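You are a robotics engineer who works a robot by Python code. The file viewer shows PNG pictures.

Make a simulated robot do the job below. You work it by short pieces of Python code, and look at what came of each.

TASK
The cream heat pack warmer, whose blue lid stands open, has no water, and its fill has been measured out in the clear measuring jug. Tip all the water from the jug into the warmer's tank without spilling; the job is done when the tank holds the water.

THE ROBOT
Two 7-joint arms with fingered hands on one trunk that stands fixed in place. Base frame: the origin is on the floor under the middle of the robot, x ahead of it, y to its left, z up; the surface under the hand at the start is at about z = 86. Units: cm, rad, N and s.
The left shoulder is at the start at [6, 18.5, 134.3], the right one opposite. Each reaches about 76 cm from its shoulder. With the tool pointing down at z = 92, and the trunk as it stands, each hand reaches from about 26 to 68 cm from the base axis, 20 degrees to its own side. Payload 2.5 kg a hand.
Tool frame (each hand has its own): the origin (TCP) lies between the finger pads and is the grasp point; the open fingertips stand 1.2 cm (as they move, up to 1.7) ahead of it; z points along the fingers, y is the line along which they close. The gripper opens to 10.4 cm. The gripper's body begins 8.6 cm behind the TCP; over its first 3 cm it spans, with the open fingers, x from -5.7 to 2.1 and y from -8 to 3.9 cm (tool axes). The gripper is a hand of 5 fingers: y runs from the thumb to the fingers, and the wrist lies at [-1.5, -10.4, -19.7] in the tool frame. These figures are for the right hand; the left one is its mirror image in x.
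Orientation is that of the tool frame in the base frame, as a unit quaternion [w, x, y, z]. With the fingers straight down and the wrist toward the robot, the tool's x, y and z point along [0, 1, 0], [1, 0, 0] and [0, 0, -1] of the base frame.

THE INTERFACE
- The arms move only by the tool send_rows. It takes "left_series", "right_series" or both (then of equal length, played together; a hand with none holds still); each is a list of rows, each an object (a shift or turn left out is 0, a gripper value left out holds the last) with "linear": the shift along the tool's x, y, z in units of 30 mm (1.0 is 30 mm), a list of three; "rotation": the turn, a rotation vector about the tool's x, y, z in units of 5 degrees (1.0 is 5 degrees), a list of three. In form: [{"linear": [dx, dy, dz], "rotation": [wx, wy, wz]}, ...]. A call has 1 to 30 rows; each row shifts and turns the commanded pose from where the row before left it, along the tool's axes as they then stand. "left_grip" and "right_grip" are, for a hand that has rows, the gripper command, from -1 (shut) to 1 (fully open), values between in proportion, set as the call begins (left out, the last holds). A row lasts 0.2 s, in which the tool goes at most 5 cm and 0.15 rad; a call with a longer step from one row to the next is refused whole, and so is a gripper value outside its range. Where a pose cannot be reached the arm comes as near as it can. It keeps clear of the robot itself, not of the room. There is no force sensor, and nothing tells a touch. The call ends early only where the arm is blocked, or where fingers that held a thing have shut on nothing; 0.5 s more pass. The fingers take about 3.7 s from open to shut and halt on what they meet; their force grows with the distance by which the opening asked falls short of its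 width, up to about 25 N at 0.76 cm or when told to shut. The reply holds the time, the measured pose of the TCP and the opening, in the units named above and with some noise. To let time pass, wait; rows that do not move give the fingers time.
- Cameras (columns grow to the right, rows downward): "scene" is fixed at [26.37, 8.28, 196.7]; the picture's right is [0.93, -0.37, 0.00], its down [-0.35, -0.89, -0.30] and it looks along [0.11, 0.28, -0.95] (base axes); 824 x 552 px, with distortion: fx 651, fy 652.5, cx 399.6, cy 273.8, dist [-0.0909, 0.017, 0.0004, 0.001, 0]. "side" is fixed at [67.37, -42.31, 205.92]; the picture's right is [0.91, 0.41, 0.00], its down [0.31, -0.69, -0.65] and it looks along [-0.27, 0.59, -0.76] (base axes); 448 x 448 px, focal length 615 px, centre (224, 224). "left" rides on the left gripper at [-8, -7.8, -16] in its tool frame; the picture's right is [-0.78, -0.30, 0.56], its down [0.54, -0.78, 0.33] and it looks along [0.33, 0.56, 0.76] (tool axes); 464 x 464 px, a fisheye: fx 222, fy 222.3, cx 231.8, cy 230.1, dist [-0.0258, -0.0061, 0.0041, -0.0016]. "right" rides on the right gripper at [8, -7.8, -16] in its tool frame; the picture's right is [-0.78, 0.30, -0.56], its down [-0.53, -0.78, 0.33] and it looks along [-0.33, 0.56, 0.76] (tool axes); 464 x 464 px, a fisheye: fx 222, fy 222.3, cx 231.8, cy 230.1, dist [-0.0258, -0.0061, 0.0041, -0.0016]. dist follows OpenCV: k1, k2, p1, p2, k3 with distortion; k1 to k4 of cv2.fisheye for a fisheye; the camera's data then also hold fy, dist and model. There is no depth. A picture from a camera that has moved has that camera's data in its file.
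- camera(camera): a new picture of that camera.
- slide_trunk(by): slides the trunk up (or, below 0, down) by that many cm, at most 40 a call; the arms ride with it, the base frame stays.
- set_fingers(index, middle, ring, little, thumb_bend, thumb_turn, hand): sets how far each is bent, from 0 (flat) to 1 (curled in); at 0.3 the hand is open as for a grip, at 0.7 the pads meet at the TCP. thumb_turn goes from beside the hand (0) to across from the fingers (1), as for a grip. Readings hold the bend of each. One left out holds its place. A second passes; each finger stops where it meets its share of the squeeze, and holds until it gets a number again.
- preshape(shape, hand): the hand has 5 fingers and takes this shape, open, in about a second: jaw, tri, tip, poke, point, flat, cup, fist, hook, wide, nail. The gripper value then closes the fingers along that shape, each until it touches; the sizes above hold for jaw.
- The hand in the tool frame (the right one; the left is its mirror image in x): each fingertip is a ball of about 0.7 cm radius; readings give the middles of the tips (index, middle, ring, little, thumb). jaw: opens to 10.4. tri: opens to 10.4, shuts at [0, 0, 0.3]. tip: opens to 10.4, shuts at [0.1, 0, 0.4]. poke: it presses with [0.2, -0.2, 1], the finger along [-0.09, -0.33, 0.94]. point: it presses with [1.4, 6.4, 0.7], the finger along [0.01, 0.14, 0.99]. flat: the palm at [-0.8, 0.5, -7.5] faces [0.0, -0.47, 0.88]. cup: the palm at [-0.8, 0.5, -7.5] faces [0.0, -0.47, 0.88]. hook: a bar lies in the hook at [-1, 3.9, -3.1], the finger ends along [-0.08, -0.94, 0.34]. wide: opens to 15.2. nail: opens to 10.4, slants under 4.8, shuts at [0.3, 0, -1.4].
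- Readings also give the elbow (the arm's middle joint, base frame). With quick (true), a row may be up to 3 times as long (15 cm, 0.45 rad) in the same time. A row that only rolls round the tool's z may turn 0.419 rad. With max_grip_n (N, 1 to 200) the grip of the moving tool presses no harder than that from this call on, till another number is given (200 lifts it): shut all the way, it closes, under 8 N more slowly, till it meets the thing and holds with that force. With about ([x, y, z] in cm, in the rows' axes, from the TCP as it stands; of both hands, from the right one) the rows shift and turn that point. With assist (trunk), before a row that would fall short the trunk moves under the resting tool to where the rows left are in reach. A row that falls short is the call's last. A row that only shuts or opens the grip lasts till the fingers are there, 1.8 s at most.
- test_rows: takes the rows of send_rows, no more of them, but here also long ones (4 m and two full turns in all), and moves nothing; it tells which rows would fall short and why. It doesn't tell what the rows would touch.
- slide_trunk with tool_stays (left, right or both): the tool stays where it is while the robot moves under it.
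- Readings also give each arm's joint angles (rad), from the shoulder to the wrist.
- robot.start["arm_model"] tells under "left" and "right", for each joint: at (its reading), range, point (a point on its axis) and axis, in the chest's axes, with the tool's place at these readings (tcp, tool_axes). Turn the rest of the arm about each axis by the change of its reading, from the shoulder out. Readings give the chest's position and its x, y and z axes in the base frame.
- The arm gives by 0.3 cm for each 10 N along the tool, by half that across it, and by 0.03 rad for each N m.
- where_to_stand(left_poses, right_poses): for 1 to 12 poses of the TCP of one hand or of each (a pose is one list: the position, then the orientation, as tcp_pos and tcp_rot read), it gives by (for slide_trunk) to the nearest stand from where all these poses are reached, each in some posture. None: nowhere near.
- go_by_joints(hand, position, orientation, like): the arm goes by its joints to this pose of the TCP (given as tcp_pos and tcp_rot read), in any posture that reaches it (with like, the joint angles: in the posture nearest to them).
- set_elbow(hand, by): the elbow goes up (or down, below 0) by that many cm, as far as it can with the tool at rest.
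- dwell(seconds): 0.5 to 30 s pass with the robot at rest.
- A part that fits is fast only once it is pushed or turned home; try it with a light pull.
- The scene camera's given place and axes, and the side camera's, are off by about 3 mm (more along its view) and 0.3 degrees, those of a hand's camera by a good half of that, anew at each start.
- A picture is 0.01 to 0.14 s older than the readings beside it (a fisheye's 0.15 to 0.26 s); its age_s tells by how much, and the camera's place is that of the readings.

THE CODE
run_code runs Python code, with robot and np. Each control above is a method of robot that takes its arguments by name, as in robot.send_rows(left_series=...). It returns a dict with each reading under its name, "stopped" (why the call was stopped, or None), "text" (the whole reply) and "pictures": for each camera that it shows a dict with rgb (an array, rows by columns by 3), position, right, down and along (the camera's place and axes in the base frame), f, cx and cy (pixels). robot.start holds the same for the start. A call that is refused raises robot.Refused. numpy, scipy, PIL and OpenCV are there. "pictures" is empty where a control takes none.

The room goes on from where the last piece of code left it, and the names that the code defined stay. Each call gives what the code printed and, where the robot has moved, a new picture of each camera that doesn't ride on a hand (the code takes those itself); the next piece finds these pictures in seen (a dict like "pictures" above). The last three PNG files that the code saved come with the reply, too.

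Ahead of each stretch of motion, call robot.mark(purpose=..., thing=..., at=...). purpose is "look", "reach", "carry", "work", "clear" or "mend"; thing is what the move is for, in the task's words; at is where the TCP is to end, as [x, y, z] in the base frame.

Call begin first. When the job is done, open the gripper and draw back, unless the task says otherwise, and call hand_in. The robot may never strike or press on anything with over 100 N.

Request:
begin()

```text
The code runs in /workdir/runs/start0.
t: 0.0
left_tcp_pos: [29.78, 38.1, 124.39]
left_tcp_rot: [0.0, 0.708, 0.707, 0.0]
left_gripper_width: 10.35
left_shape: jaw
left_bend: [0.3, 0.3, 0.3, 0.3, 0.3, 0.97]
left_fingertips: [[-0.6, 5.91, 0.34], [1.12, 5.94, 0.4], [2.83, 6.02, -0.06], [4.32, 5.73, -1.96], [0.04, -5.86, 0.19]]
left_joint angles: [-0.269, 1.084, 1.126, 2.234, 1.429, -1.866, 0.223]
left_elbow: [4.02, 43.3, 123.5]
right_tcp_pos: [43.81, 6.98, 134.23]
right_tcp_rot: [0.0, 0.708, 0.706, 0.0]
right_gripper_width: 10.37
right_shape: jaw
right_bend: [0.3, 0.3, 0.3, 0.3, 0.3, 0.97]
right_fingertips: [[0.6, 5.78, 0.26], [-1.18, 5.92, 0.37], [-2.76, 5.92, -0.05], [-4.31, 5.71, -1.88], [0.03, -5.84, 0.19]]
right_joint angles: [2.072, 0.11, -1.422, 1.511, -1.723, 1.695, -1.759]
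right_elbow: [29.46, -19.58, 147.4]
trunk travel left (down, up): [-73.8, 20.2]
chest position: [-0.05, -0.11, 134.28]
chest axes: [[1.0, -0.0002, 0.0], [0.0002, 1.0, 0.0], [0.0, 0.0, 1.0]]
at 0 s; pictures: scene, side
```

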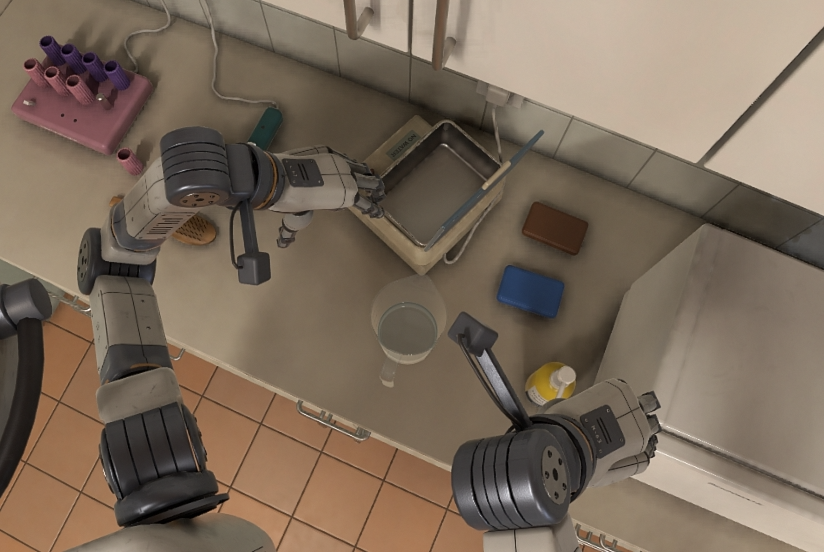

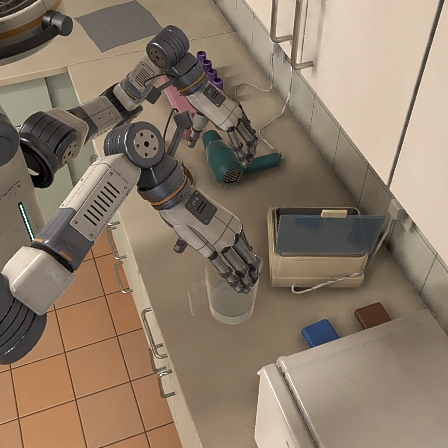

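```python
import cv2, json
from PIL import Image
print(robot.start.keys())
print(robot.start['arm_model'])
P={}
for c in ['scene','side','left','right']:
    r=robot.camera(camera=c)
    P[c]=r['pictures'][c]
    print(c,{k:v for k,v in P[c].items() if k!='rgb'})
    Image.fromarray(P[c]['rgb']).save(f'{c}0.png')
def crop(p,box,s,name):
    im=Image.fromarray(p['rgb']).crop(box)
    im=im.resize((im.width*s,im.height*s),Image.BICUBIC); im.save(name)
crop(P['scene'],(330,90,600,410),3,'a.png')
crop(P['side'],(170,180,410,350),4,'b.png')
Image.fromarray(np.hstack([P['left']['rgb'],P['right']['rgb']])).resize((1856,928),Image.BICUBIC).save('c.png')
```

```text
dict_keys(['stopped', 'text', 't', 'left_tcp_pos', 'left_tcp_rot', 'left_gripper_width', 'left_shape', 'left_bend', 'left_fingertips', 'left_joint angles', 'left_elbow', 'right_tcp_pos', 'right_tcp_rot', 'right_gripper_width', 'right_shape', 'right_bend', 'right_fingertips', 'right_joint angles', 'right_elbow', 'trunk travel left (down, up)', 'chest position', 'chest axes', 'pictures', 'arm_model'])
{'left': {'at': [-0.26896, 1.08455, 1.12626, 2.23367, 1.43012, -1.86558, 0.22288], 'range': [[-1.15192, 2.96706], [-0.40143, 2.56563], [-2.56563, 2.56563], [0.03491, 2.51327], [-2.86234, 2.86234], [-2.00713, 2.00713], [-3.00197, 3.00197]], 'point': [[6.0, 12.62, 0.0], [6.0, 18.5, 0.0], [4.99, 25.66, -3.65], [3.9, 43.21, -10.85], [9.22, 43.37, -4.15], [19.3, 39.63, 9.88], [22.61, 39.62, 5.49]], 'axis': [[0.0, -1.0, 0.0], [0.9641, 0.0, -0.2657], [0.1242, -0.8841, 0.4505], [0.7694, -0.2009, -0.6064], [-0.5703, 0.2116, -0.7937], [-0.1771, -0.9752, -0.1327], [-0.6019, 0.0007, 0.7986]], 'slides': [False, False, False, False, False, False, False], 'tcp': [29.75, 38.11, -9.84], 'tool_axes': [[0.0006, 1.0, -0.0004], [1.0, -0.0006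, 0.0001], [0.0001, -0.0004, -1.0]]}, 'right': {'at': [2.07171, 0.11048, -1.42192, 1.5118, -1.72316, 1.69402, -1.75894], 'range': [[-1.15192, 2.96706], [-0.40143, 2.56563], [-2.56563, 2.56563], [0.03491, 2.51327], [-2.86234, 2.86234], [-2.00713, 2.00713], [-3.00197, 3.00197]], 'point': [[6.0, -12.62, 0.0], [6.0, -18.5, 0.0], [13.06, -19.39, 3.87], [29.58, -19.51, 13.25], [31.95, -11.74, 15.93], [33.29, 5.5, 19.65], [36.6, 5.49, 15.26]], 'axis': [[0.0, -1.0, 0.0], [0.4803, 0.0, -0.8771], [0.8718, -0.1102, 0.4774], [-0.4893, -0.1475, 0.8596], [0.0757, 0.9747, 0.2103], [-0.7844, 0.1884, -0.5909], [0.6016, -0.0005, -0.7988]], 'slides': [False, False, False, False, False, False, False], 'tcp': [43.73, 6.99, -0.07], 'tool_axes': [[0.0014, 1.0, 0.0004], [1.0, -0.0014, -0.0003], [-0.0003, 0.0004, -1.0]]}}
scene {'position': array([ 26.37,   8.28, 196.7 ]), 'right': array([ 0.93  , -0.3676,  0.    ]), 'down': array([-0.3507, -0.8871, -0.3002]), 'along': array([ 0.1104,  0.2792, -0.9539]), 'f': 651.0, 'cx': 399.6, 'cy': 273.8, 'fy': 652.5, 'dist': array([-0.0909,  0.017 ,  0.0004,  0.001 ,  0.    ]), 'model': 'radial', 'age_s': 0.074}
side {'position': array([ 67.37, -42.31, 205.92]), 'right': array([0.9109, 0.4126, 0.    ]), 'down': array([ 0.3127, -0.6903, -0.6525]), 'along': array([-0.2692,  0.5944, -0.7578]), 'f': 615.4, 'cx': 224.0, 'cy': 224.0, 'age_s': 0.043}
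left {'position': array([ 21.83,  30.07, 140.27]), 'right': array([-0.2972, -0.7767, -0.5554]), 'down': array([-0.7773,  0.5346, -0.3318]), 'along': array([ 0.5546,  0.3331, -0.7625]), 'f': 222.0, 'cx': 231.8, 'cy': 230.1, 'fy': 222.3, 'dist': array([-0.0258, -0.0061,  0.0041, -0.0016]), 'model': 'fisheye', 'age_s': 0.23}
right {'position': array([ 36.01,  14.97, 150.16]), 'right': array([ 0.2946, -0.7767,  0.5568]), 'down': array([-0.7783, -0.533 , -0.3318]), 'along': array([ 0.5545, -0.3356, -0.7615]), 'f': 222.0, 'cx': 231.8, 'cy': 230.1, 'fy': 222.3, 'dist': array([-0.0258, -0.0061,  0.0041, -0.0016]), 'model': 'fisheye', 'age_s': 0.209}
at 0 s; pictures: a.png, b.png, c.png
```

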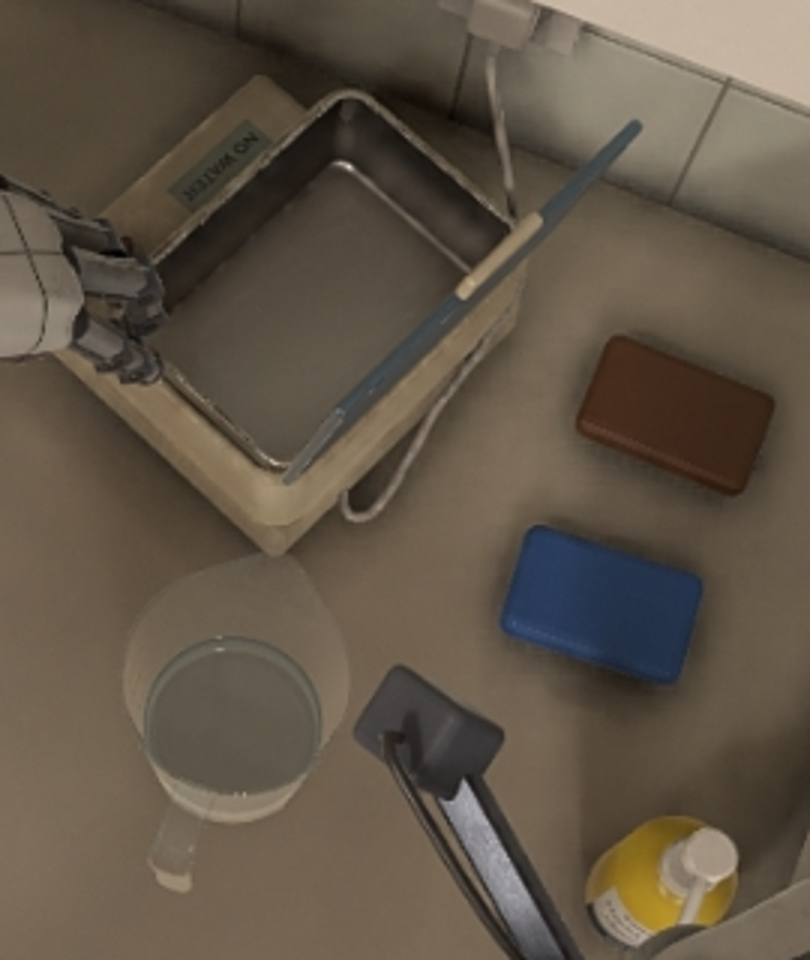

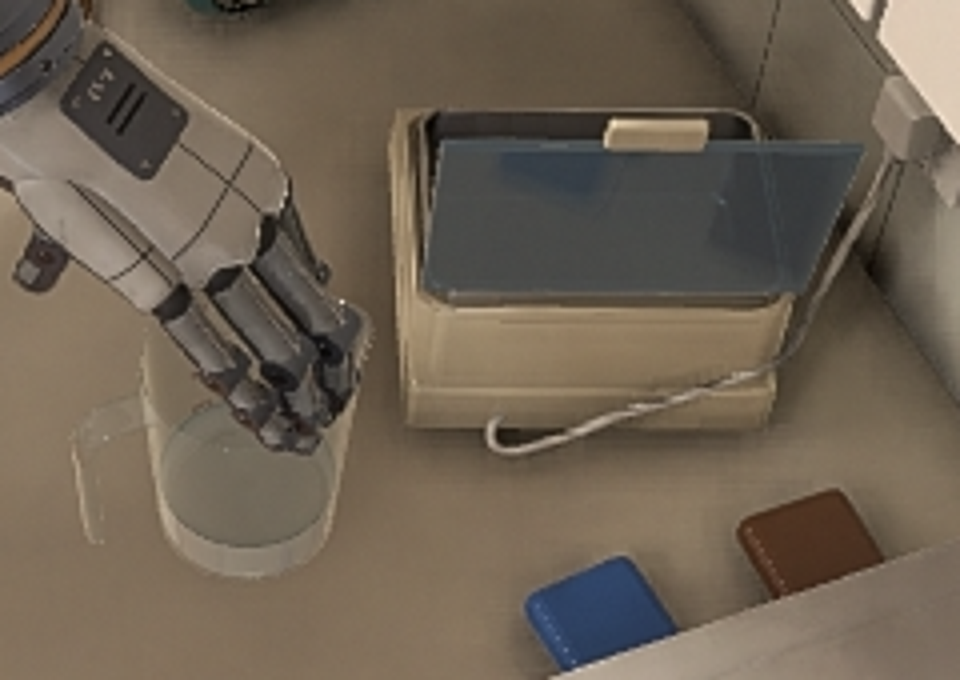

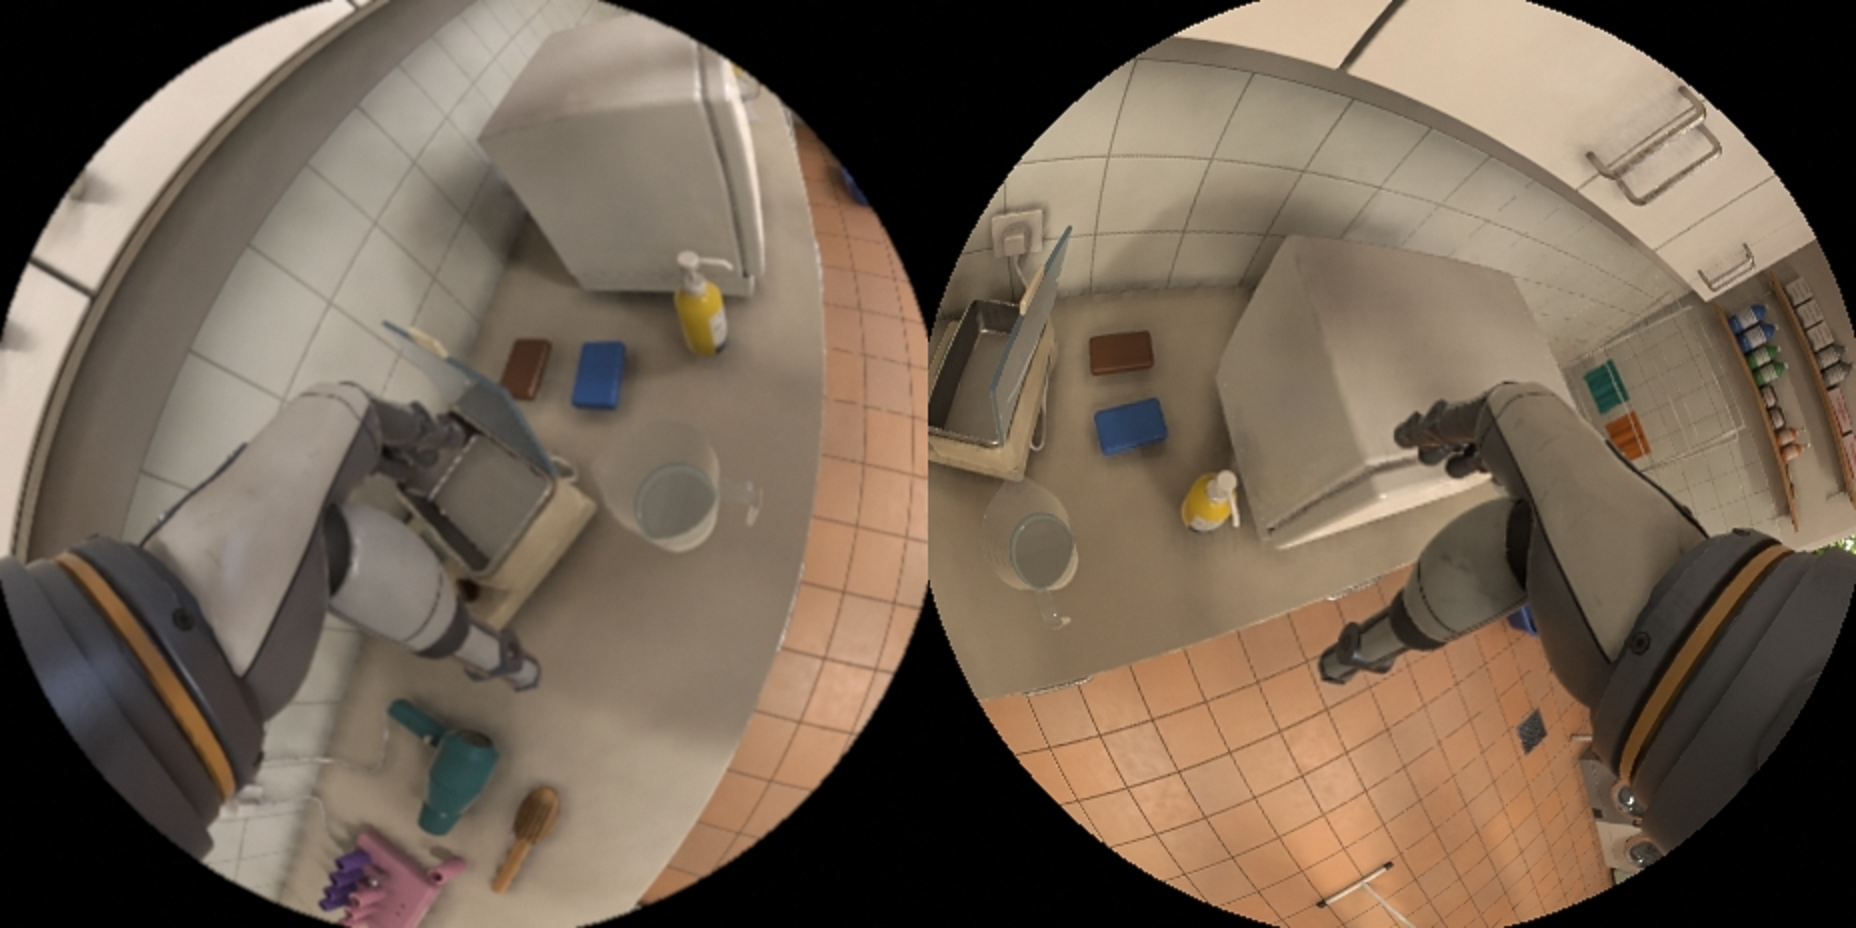

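```python
from scipy.spatial.transform import Rotation as Rot
from scipy.optimize import least_squares
def avg(c,n=8):
    ps=[robot.camera(camera=c)['pictures'][c] for _ in range(n)]
    p=dict(ps[0]); p['rgb']=np.mean([q['rgb'].astype(float) for q in ps],0)
    for k in ['position','right','down','along']: p[k]=np.mean([q[k] for q in ps],0)
    return p
def Kof(p): return np.array([[p['f'],0,p['cx']],[0,p.get('fy',p['f']),p['cy']],[0,0,1.]])
def Rc(p): return np.array([p['right'],p['down'],p['along']])
def proj(p,X):
    X=np.atleast_2d(np.array(X,float)); Xc=(X-p['position'])@Rc(p).T
    if p.get('model')=='fisheye':
        r=np.hypot(Xc[:,0],Xc[:,1])+1e-12; th=np.arctan2(r,Xc[:,2]); k=p['dist']
        td=th*(1+k[0]*th**2+k[1]*th**4+k[2]*th**6+k[3]*th**8)
        return np.c_[p['f']*td*Xc[:,0]/r+p['cx'],p['fy']*td*Xc[:,1]/r+p['cy']]
    d=p.get('dist',np.zeros(5))
    return cv2.projectPoints(Xc,np.zeros(3),np.zeros(3),Kof(p),np.array(d,float))[0].reshape(-1,2)
def ray(p,uv):
    uv=np.array(uv,float).reshape(1,1,2)
    if p.get('model')=='fisheye': n=cv2.fisheye.undistortPoints(uv,Kof(p),np.array(p['dist']))
    else: n=cv2.undistortPoints(uv,Kof(p),np.array(p.get('dist',np.zeros(5)),float))
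    d=np.r_[n.ravel(),1]@Rc(p); return d/np.linalg.norm(d)
def onz(p,uv,z):
    d=ray(p,uv); return p['position']+d*(z-p['position'][2])/d[2]
def tri(obs):
    A=np.zeros((3,3));b=np.zeros(3)
    for p,uv in obs:
        d=ray(p,uv);M=np.eye(3)-np.outer(d,d);A+=M;b+=M@p['position']
    X=np.linalg.solve(A,b)
    return X.round(2),[ (proj(p,X)[0]-uv).round(1) for p,uv in obs]
def view(p,box,s,name,curves=(),stretch=True,grid=10):
    x0,y0,x1,y1=box
    a=np.array(p['rgb'],float)[y0:y1,x0:x1]
    if stretch:
        lo,hi=np.percentile(a,[2,99.7]) if stretch is True else stretch
        a=(a-lo)/(hi-lo)*255
    a=cv2.resize(a,None,fx=s,fy=s,interpolation=cv2.INTER_CUBIC).clip(0,255).astype(np.uint8).copy()
    if grid:
        for x in range((x0//grid+1)*grid,x1,grid):
            X=int((x-x0+.5)*s); cv2.line(a,(X,0),(X,8),(255,255,0),1); cv2.putText(a,str(x),(X-12,20),0,.4,(255,255,0),1)
        for y in range((y0//grid+1)*grid,y1,grid):
            Y=int((y-y0+.5)*s); cv2.line(a,(0,Y),(8,Y),(255,255,0),1); cv2.putText(a,str(y),(10,Y+4),0,.4,(255,255,0),1)
    for C,col in curves:
        uv=(proj(p,C)-[x0,y0]+.5)*s
        for q in uv:
            if np.all(np.abs(q)<1e4): cv2.circle(a,(int(q[0]),int(q[1])),1,col,-1)
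    if name: Image.fromarray(a).save(name)
    return a
A={c:avg(c) for c in ['scene','side','left','right']}
view(A['scene'],(355,260,465,400),8,'a.png',stretch=(70,170))
view(A['side'],(178,245,278,335),10,'b.png',stretch=(80,190))
l=view(A['left'],(285,195,395,295),8,None,stretch=(80,190)); r=view(A['right'],(10,225,110,325),8,None,stretch=(60,170))
Image.fromarray(np.hstack([l,r])).save('c.png')
```

```text
at 0 s; pictures: a.png, b.png, c.png
```

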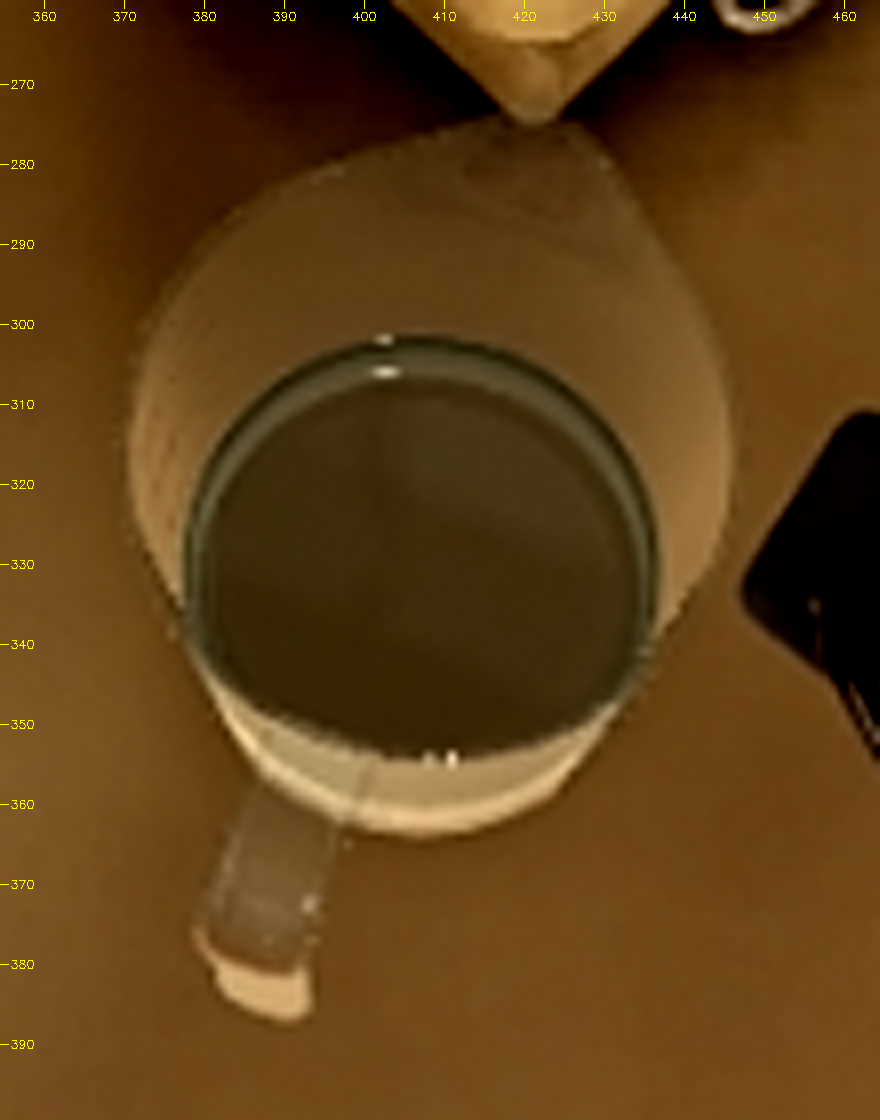

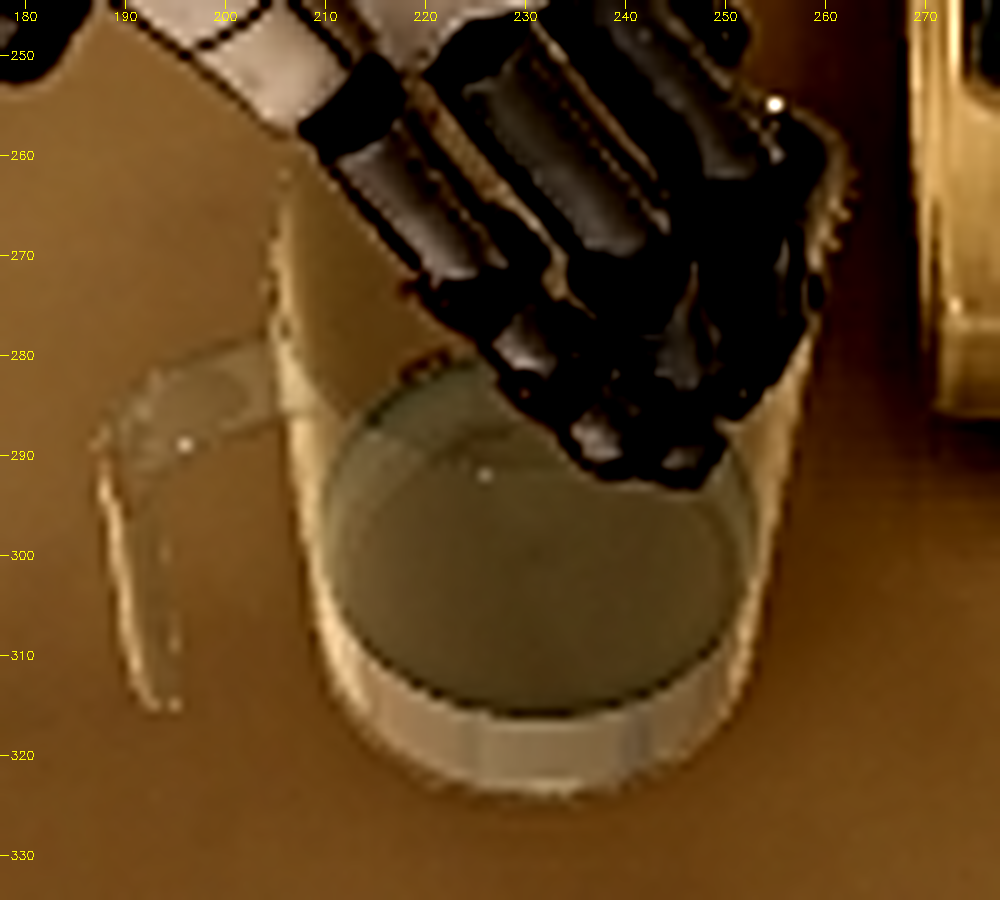

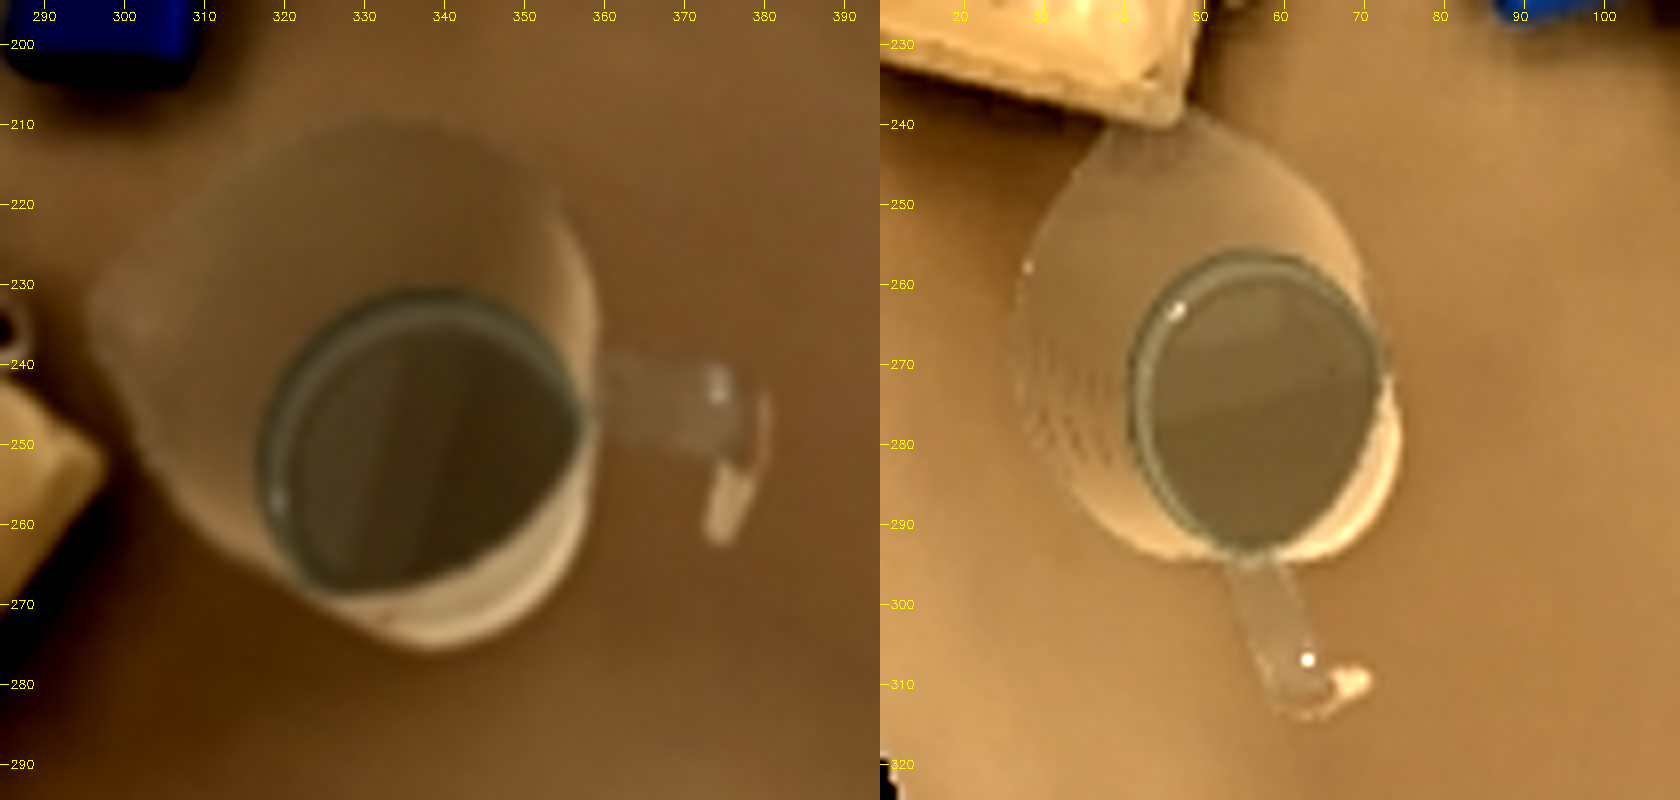

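```python
rim={'scene':[(370.6,316),(373,301),(380,289),(446.2,316),(444,301),(408,354.5),(395,352.5),(422,352),(442,332),(374,332)],
'left':[(333,209),(346,212.5),(355,221),(359.5,235),(357.5,248),(348,260.5),(337,267),(326,269),(308,259)],
'right':[(26.3,268),(30,281),(38,290.5),(46,294),(65,252),(70,262),(71.5,272),(66,286)],
'side':[(205,272),(212,286),(220,290),(230,291.3)]}
base={'scene':[(407,364),(420,361),(393,361)],'side':[(231,324),(220,321.5),(243,321)],'left':[(339,276),(350,272),(356,263)],'right':[(74.5,280),(71,290),(63,294.5)]}
wat={'scene':[(406,301.2),(377.3,331),(437,331),(386,310),(428,310)],'side':[(231,316.3),(210,299),(253,299),(216,285)],'left':[(338,230.3),(316.5,252),(323,237)],'right':[(56,255.5),(40.5,275),(56,295),(72.5,272)]}
tt=np.linspace(0,2*np.pi,720)
def circ(x,y,z,r,n=None):
    t=tt if n is None else np.linspace(0,2*np.pi,n)
    return np.c_[x+r*np.cos(t),y+r*np.sin(t),z+0*t]
def cres(o,x,y,z,r):
    out=[]
    for c,l in o.items():
        for uv in l:
            X=onz(A[c],uv,z); out.append(np.hypot(X[0]-x,X[1]-y)-r)
    return out
for nm,o in [('rim',rim),('base',base),('wat',wat)]:
    s=least_squares(lambda v:cres(o,*v),[36,30,92,5]); print(nm,s.x.round(2),np.round(s.fun,2))
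print('handle bottom',tri([(A['scene'],(388,384)),(A['side'],(193.5,314)),(A['left'],(374.5,259)),(A['right'],(67.5,310))]))
print('handle top corner',tri([(A['scene'],(386,377)),(A['side'],(190,288)),(A['left'],(377,246)),(A['right'],(61.5,311))]))
print('spout',tri([(A['scene'],(422,274.3)),(A['left'],(295.5,232.5)),(A['right'],(43,238.3))]))
view(A['scene'],(335,105,555,285),5,'a.png',stretch=(20,200))
view(A['side'],(255,190,405,305),7,'b.png',stretch=(20,220))
l=view(A['left'],(180,150,310,330),6,None,stretch=(20,200)); r=view(A['right'],(0,90,100,270),6,None,stretch=(20,200))
Image.fromarray(np.hstack([l,r])).save('c.png')
```

```text
rim [ 36.66  29.55 100.28   5.8 ] [ 0.37  0.51  0.65 -0.45 -0.19  0.07  0.26 -0.1  -0.55  0.32  0.13  0.2
  0.21  0.16  0.12 -0.05 -0.02  0.09 -0.14 -0.38 -0.66 -0.67 -0.58  0.23
  0.28  0.35 -0.02 -0.06  0.14 -0.   -0.23]
base [36.75 29.76 86.81  5.28] [-0.02 -0.26  0.25  0.02  0.11 -0.15 -0.07  0.13 -0.03  0.28  0.14 -0.41]
wat [36.7  29.66 89.67  5.02] [ 0.16  0.47 -0.49  0.39 -0.29 -0.02 -0.1  -0.21 -0.08  0.24 -0.14  0.04
  0.45 -0.59 -0.23  0.38]
handle bottom (array([30.49, 22.7 , 88.55]), [array([2.7, 0. ]), array([0.2, 0.3]), array([-0.5,  0.1]), array([-1.1,  1.5])])
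handle top corner (array([30.33, 22.46, 98.99]), [array([ 3.5, -0.7]), array([0.7, 0.1]), array([0. , 0.8]), array([-0.9,  2.1])])
spout (array([ 41.34,  34.76, 100.2 ]), [array([4.6, 0.9]), array([0.5, 0.8]), array([-2.3,  0.4])])
at 0 s; pictures: a.png, b.png, c.png
```

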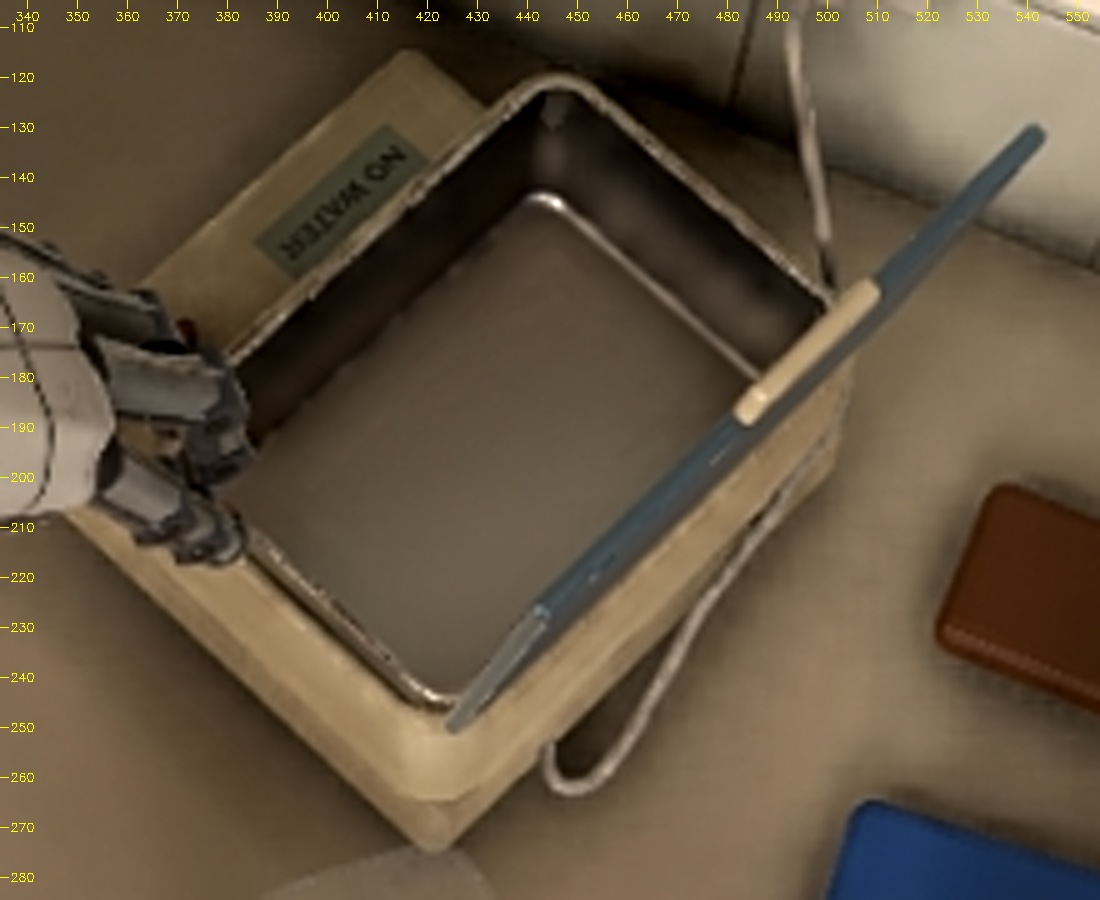

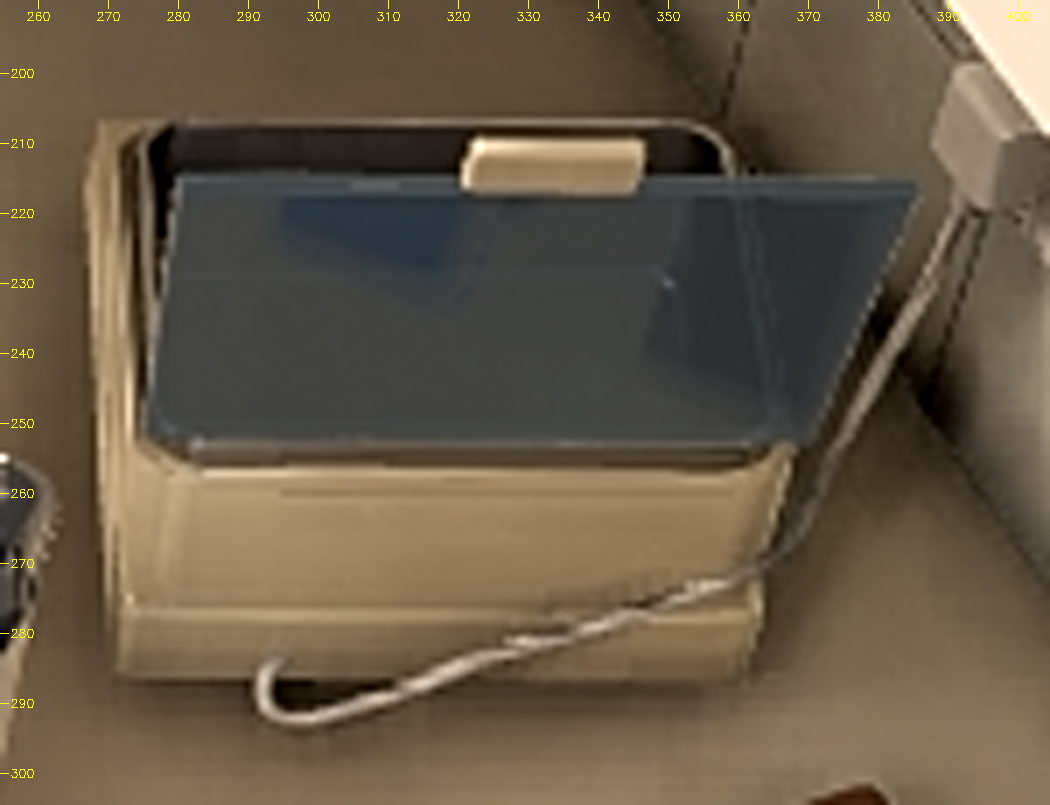

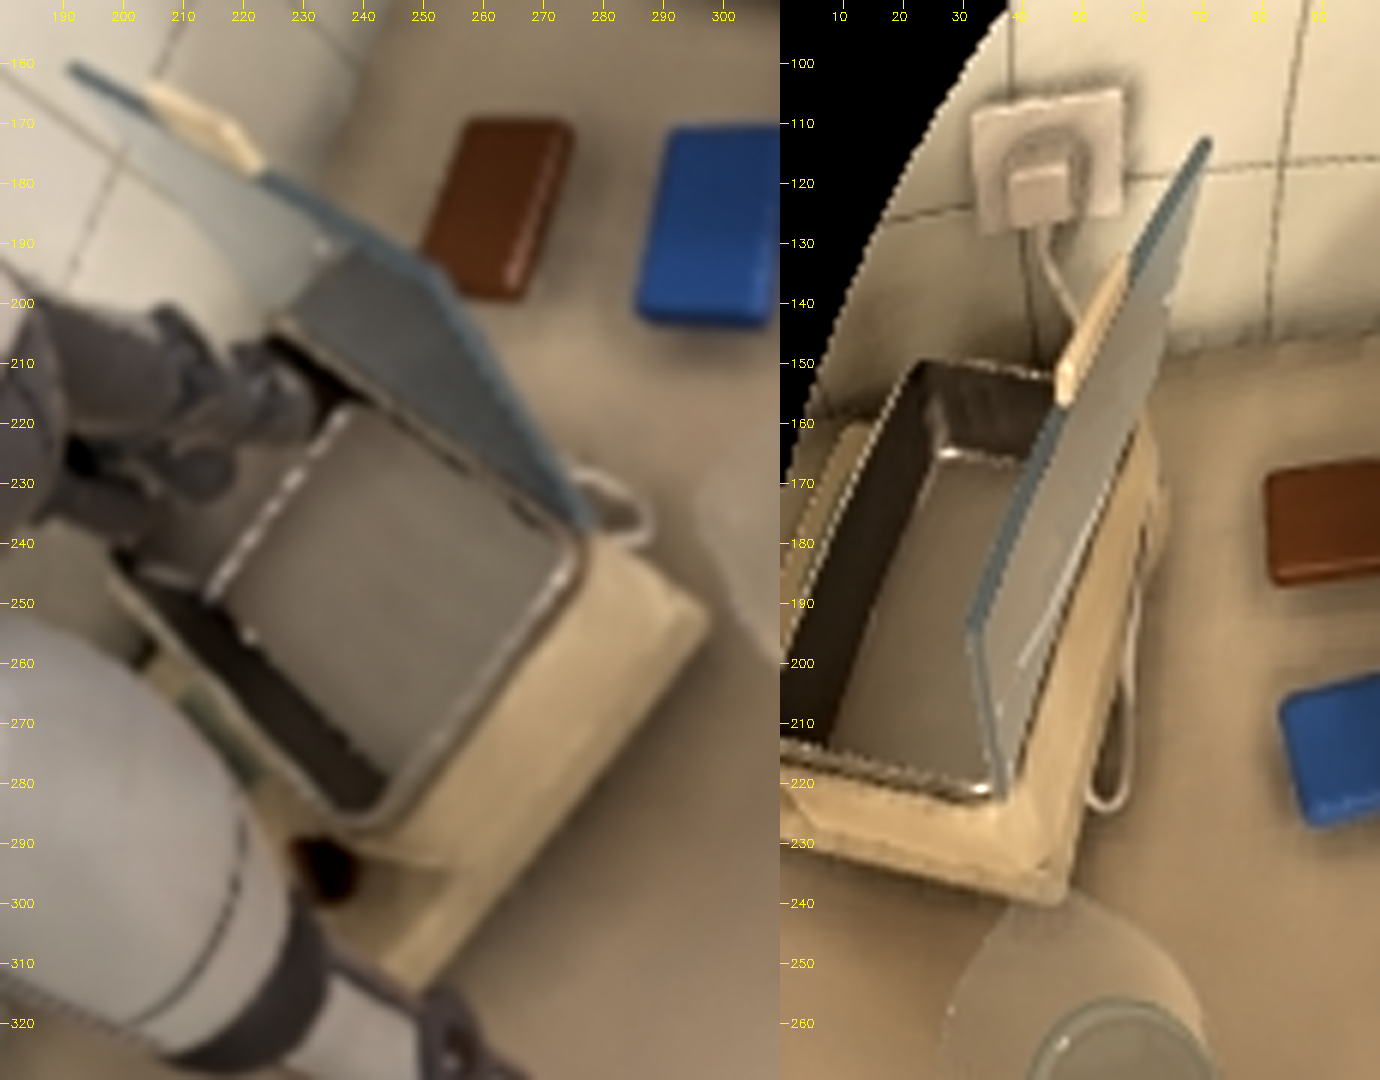

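```python
pts={
'lid_top_far':{'scene':(542,130),'side':(385.5,215.5),'left':(191,160.5),'right':(71,112.5)},
'lid_top_near':{'scene':(443,227),'side':(280,215.5),'left':(252,195.5),'right':(32,195)},
'lid_bot_near':{'scene':(425,250),'side':(275.5,252),'left':(278,238),'right':(36,222)},
'tank_farleft':{'scene':(446,119.5),'side':(357.5,208.5),'left':(197,245),'right':(22,149)},
'tank_nearleft':{'side':(276,208),'left':(239,287)},
'base_near':{'scene':(421,275),'side':(272,286),'left':(298,253),'right':(46,240)},
'tank_floor':{'scene':(443,144.5),'left':(214.5,249),'right':(27.5,165)},
'hb':{'scene':(388,384),'side':(193.5,314),'left':(374.5,259),'right':(67.5,310)},
}
for k,o in pts.items(): print(k,tri([(A[c],uv) for c,uv in o.items()]))
view(A['scene'],(480,190,740,490),4,'a.png',stretch=(20,230),grid=20)
view(A['side'],(240,280,448,448),5,'b.png',stretch=(20,240))
l=view(A['left'],(230,10,400,220),5,None,stretch=(20,230)); r=view(A['right'],(70,100,240,310),5,None,stretch=(20,230))
Image.fromarray(np.hstack([l,r])).save('c.png')
```

```text
lid_top_far (array([ 63.21,  44.7 , 114.34]), [array([2.8, 0.9]), array([0.1, 0.4]), array([-0.3, -0.3]), array([-2.2,  0.5])])
lid_top_near (array([ 44.16,  36.18, 114.2 ]), [array([2.8, 0.9]), array([0.5, 0.5]), array([-0.4, -0.2]), array([-2.5,  1.2])])
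lid_bot_near (array([43.25, 38.83, 99.13]), [array([2.7, 0.3]), array([ 0.7, -0.2]), array([-0.4,  0.1]), array([-1.3,  1.8])])
tank_farleft (array([55.9 , 60.43, 97.34]), [array([ 1.3, -0.1]), array([0.7, 0.1]), array([-0.3, -0.7]), array([-1.4,  1.4])])
tank_nearleft (array([38.28, 51.67, 98.36]), [array([ 0., -0.]), array([0., 0.])])
base_near (array([43.09, 38.72, 86.09]), [array([3.1, 0.7]), array([-0.1,  0. ]), array([-1. ,  0.4]), array([-1. ,  1.2])])
tank_floor (array([55.77, 59.27, 90.56]), [array([ 3.6, -0.3]), array([0.2, 0.1]), array([-1.6,  1. ])])
hb (array([30.49, 22.7 , 88.55]), [array([2.7, 0. ]), array([0.2, 0.3]), array([-0.5,  0.1]), array([-1.1,  1.5])])
at 0 s; pictures: a.png, b.png, c.png
```

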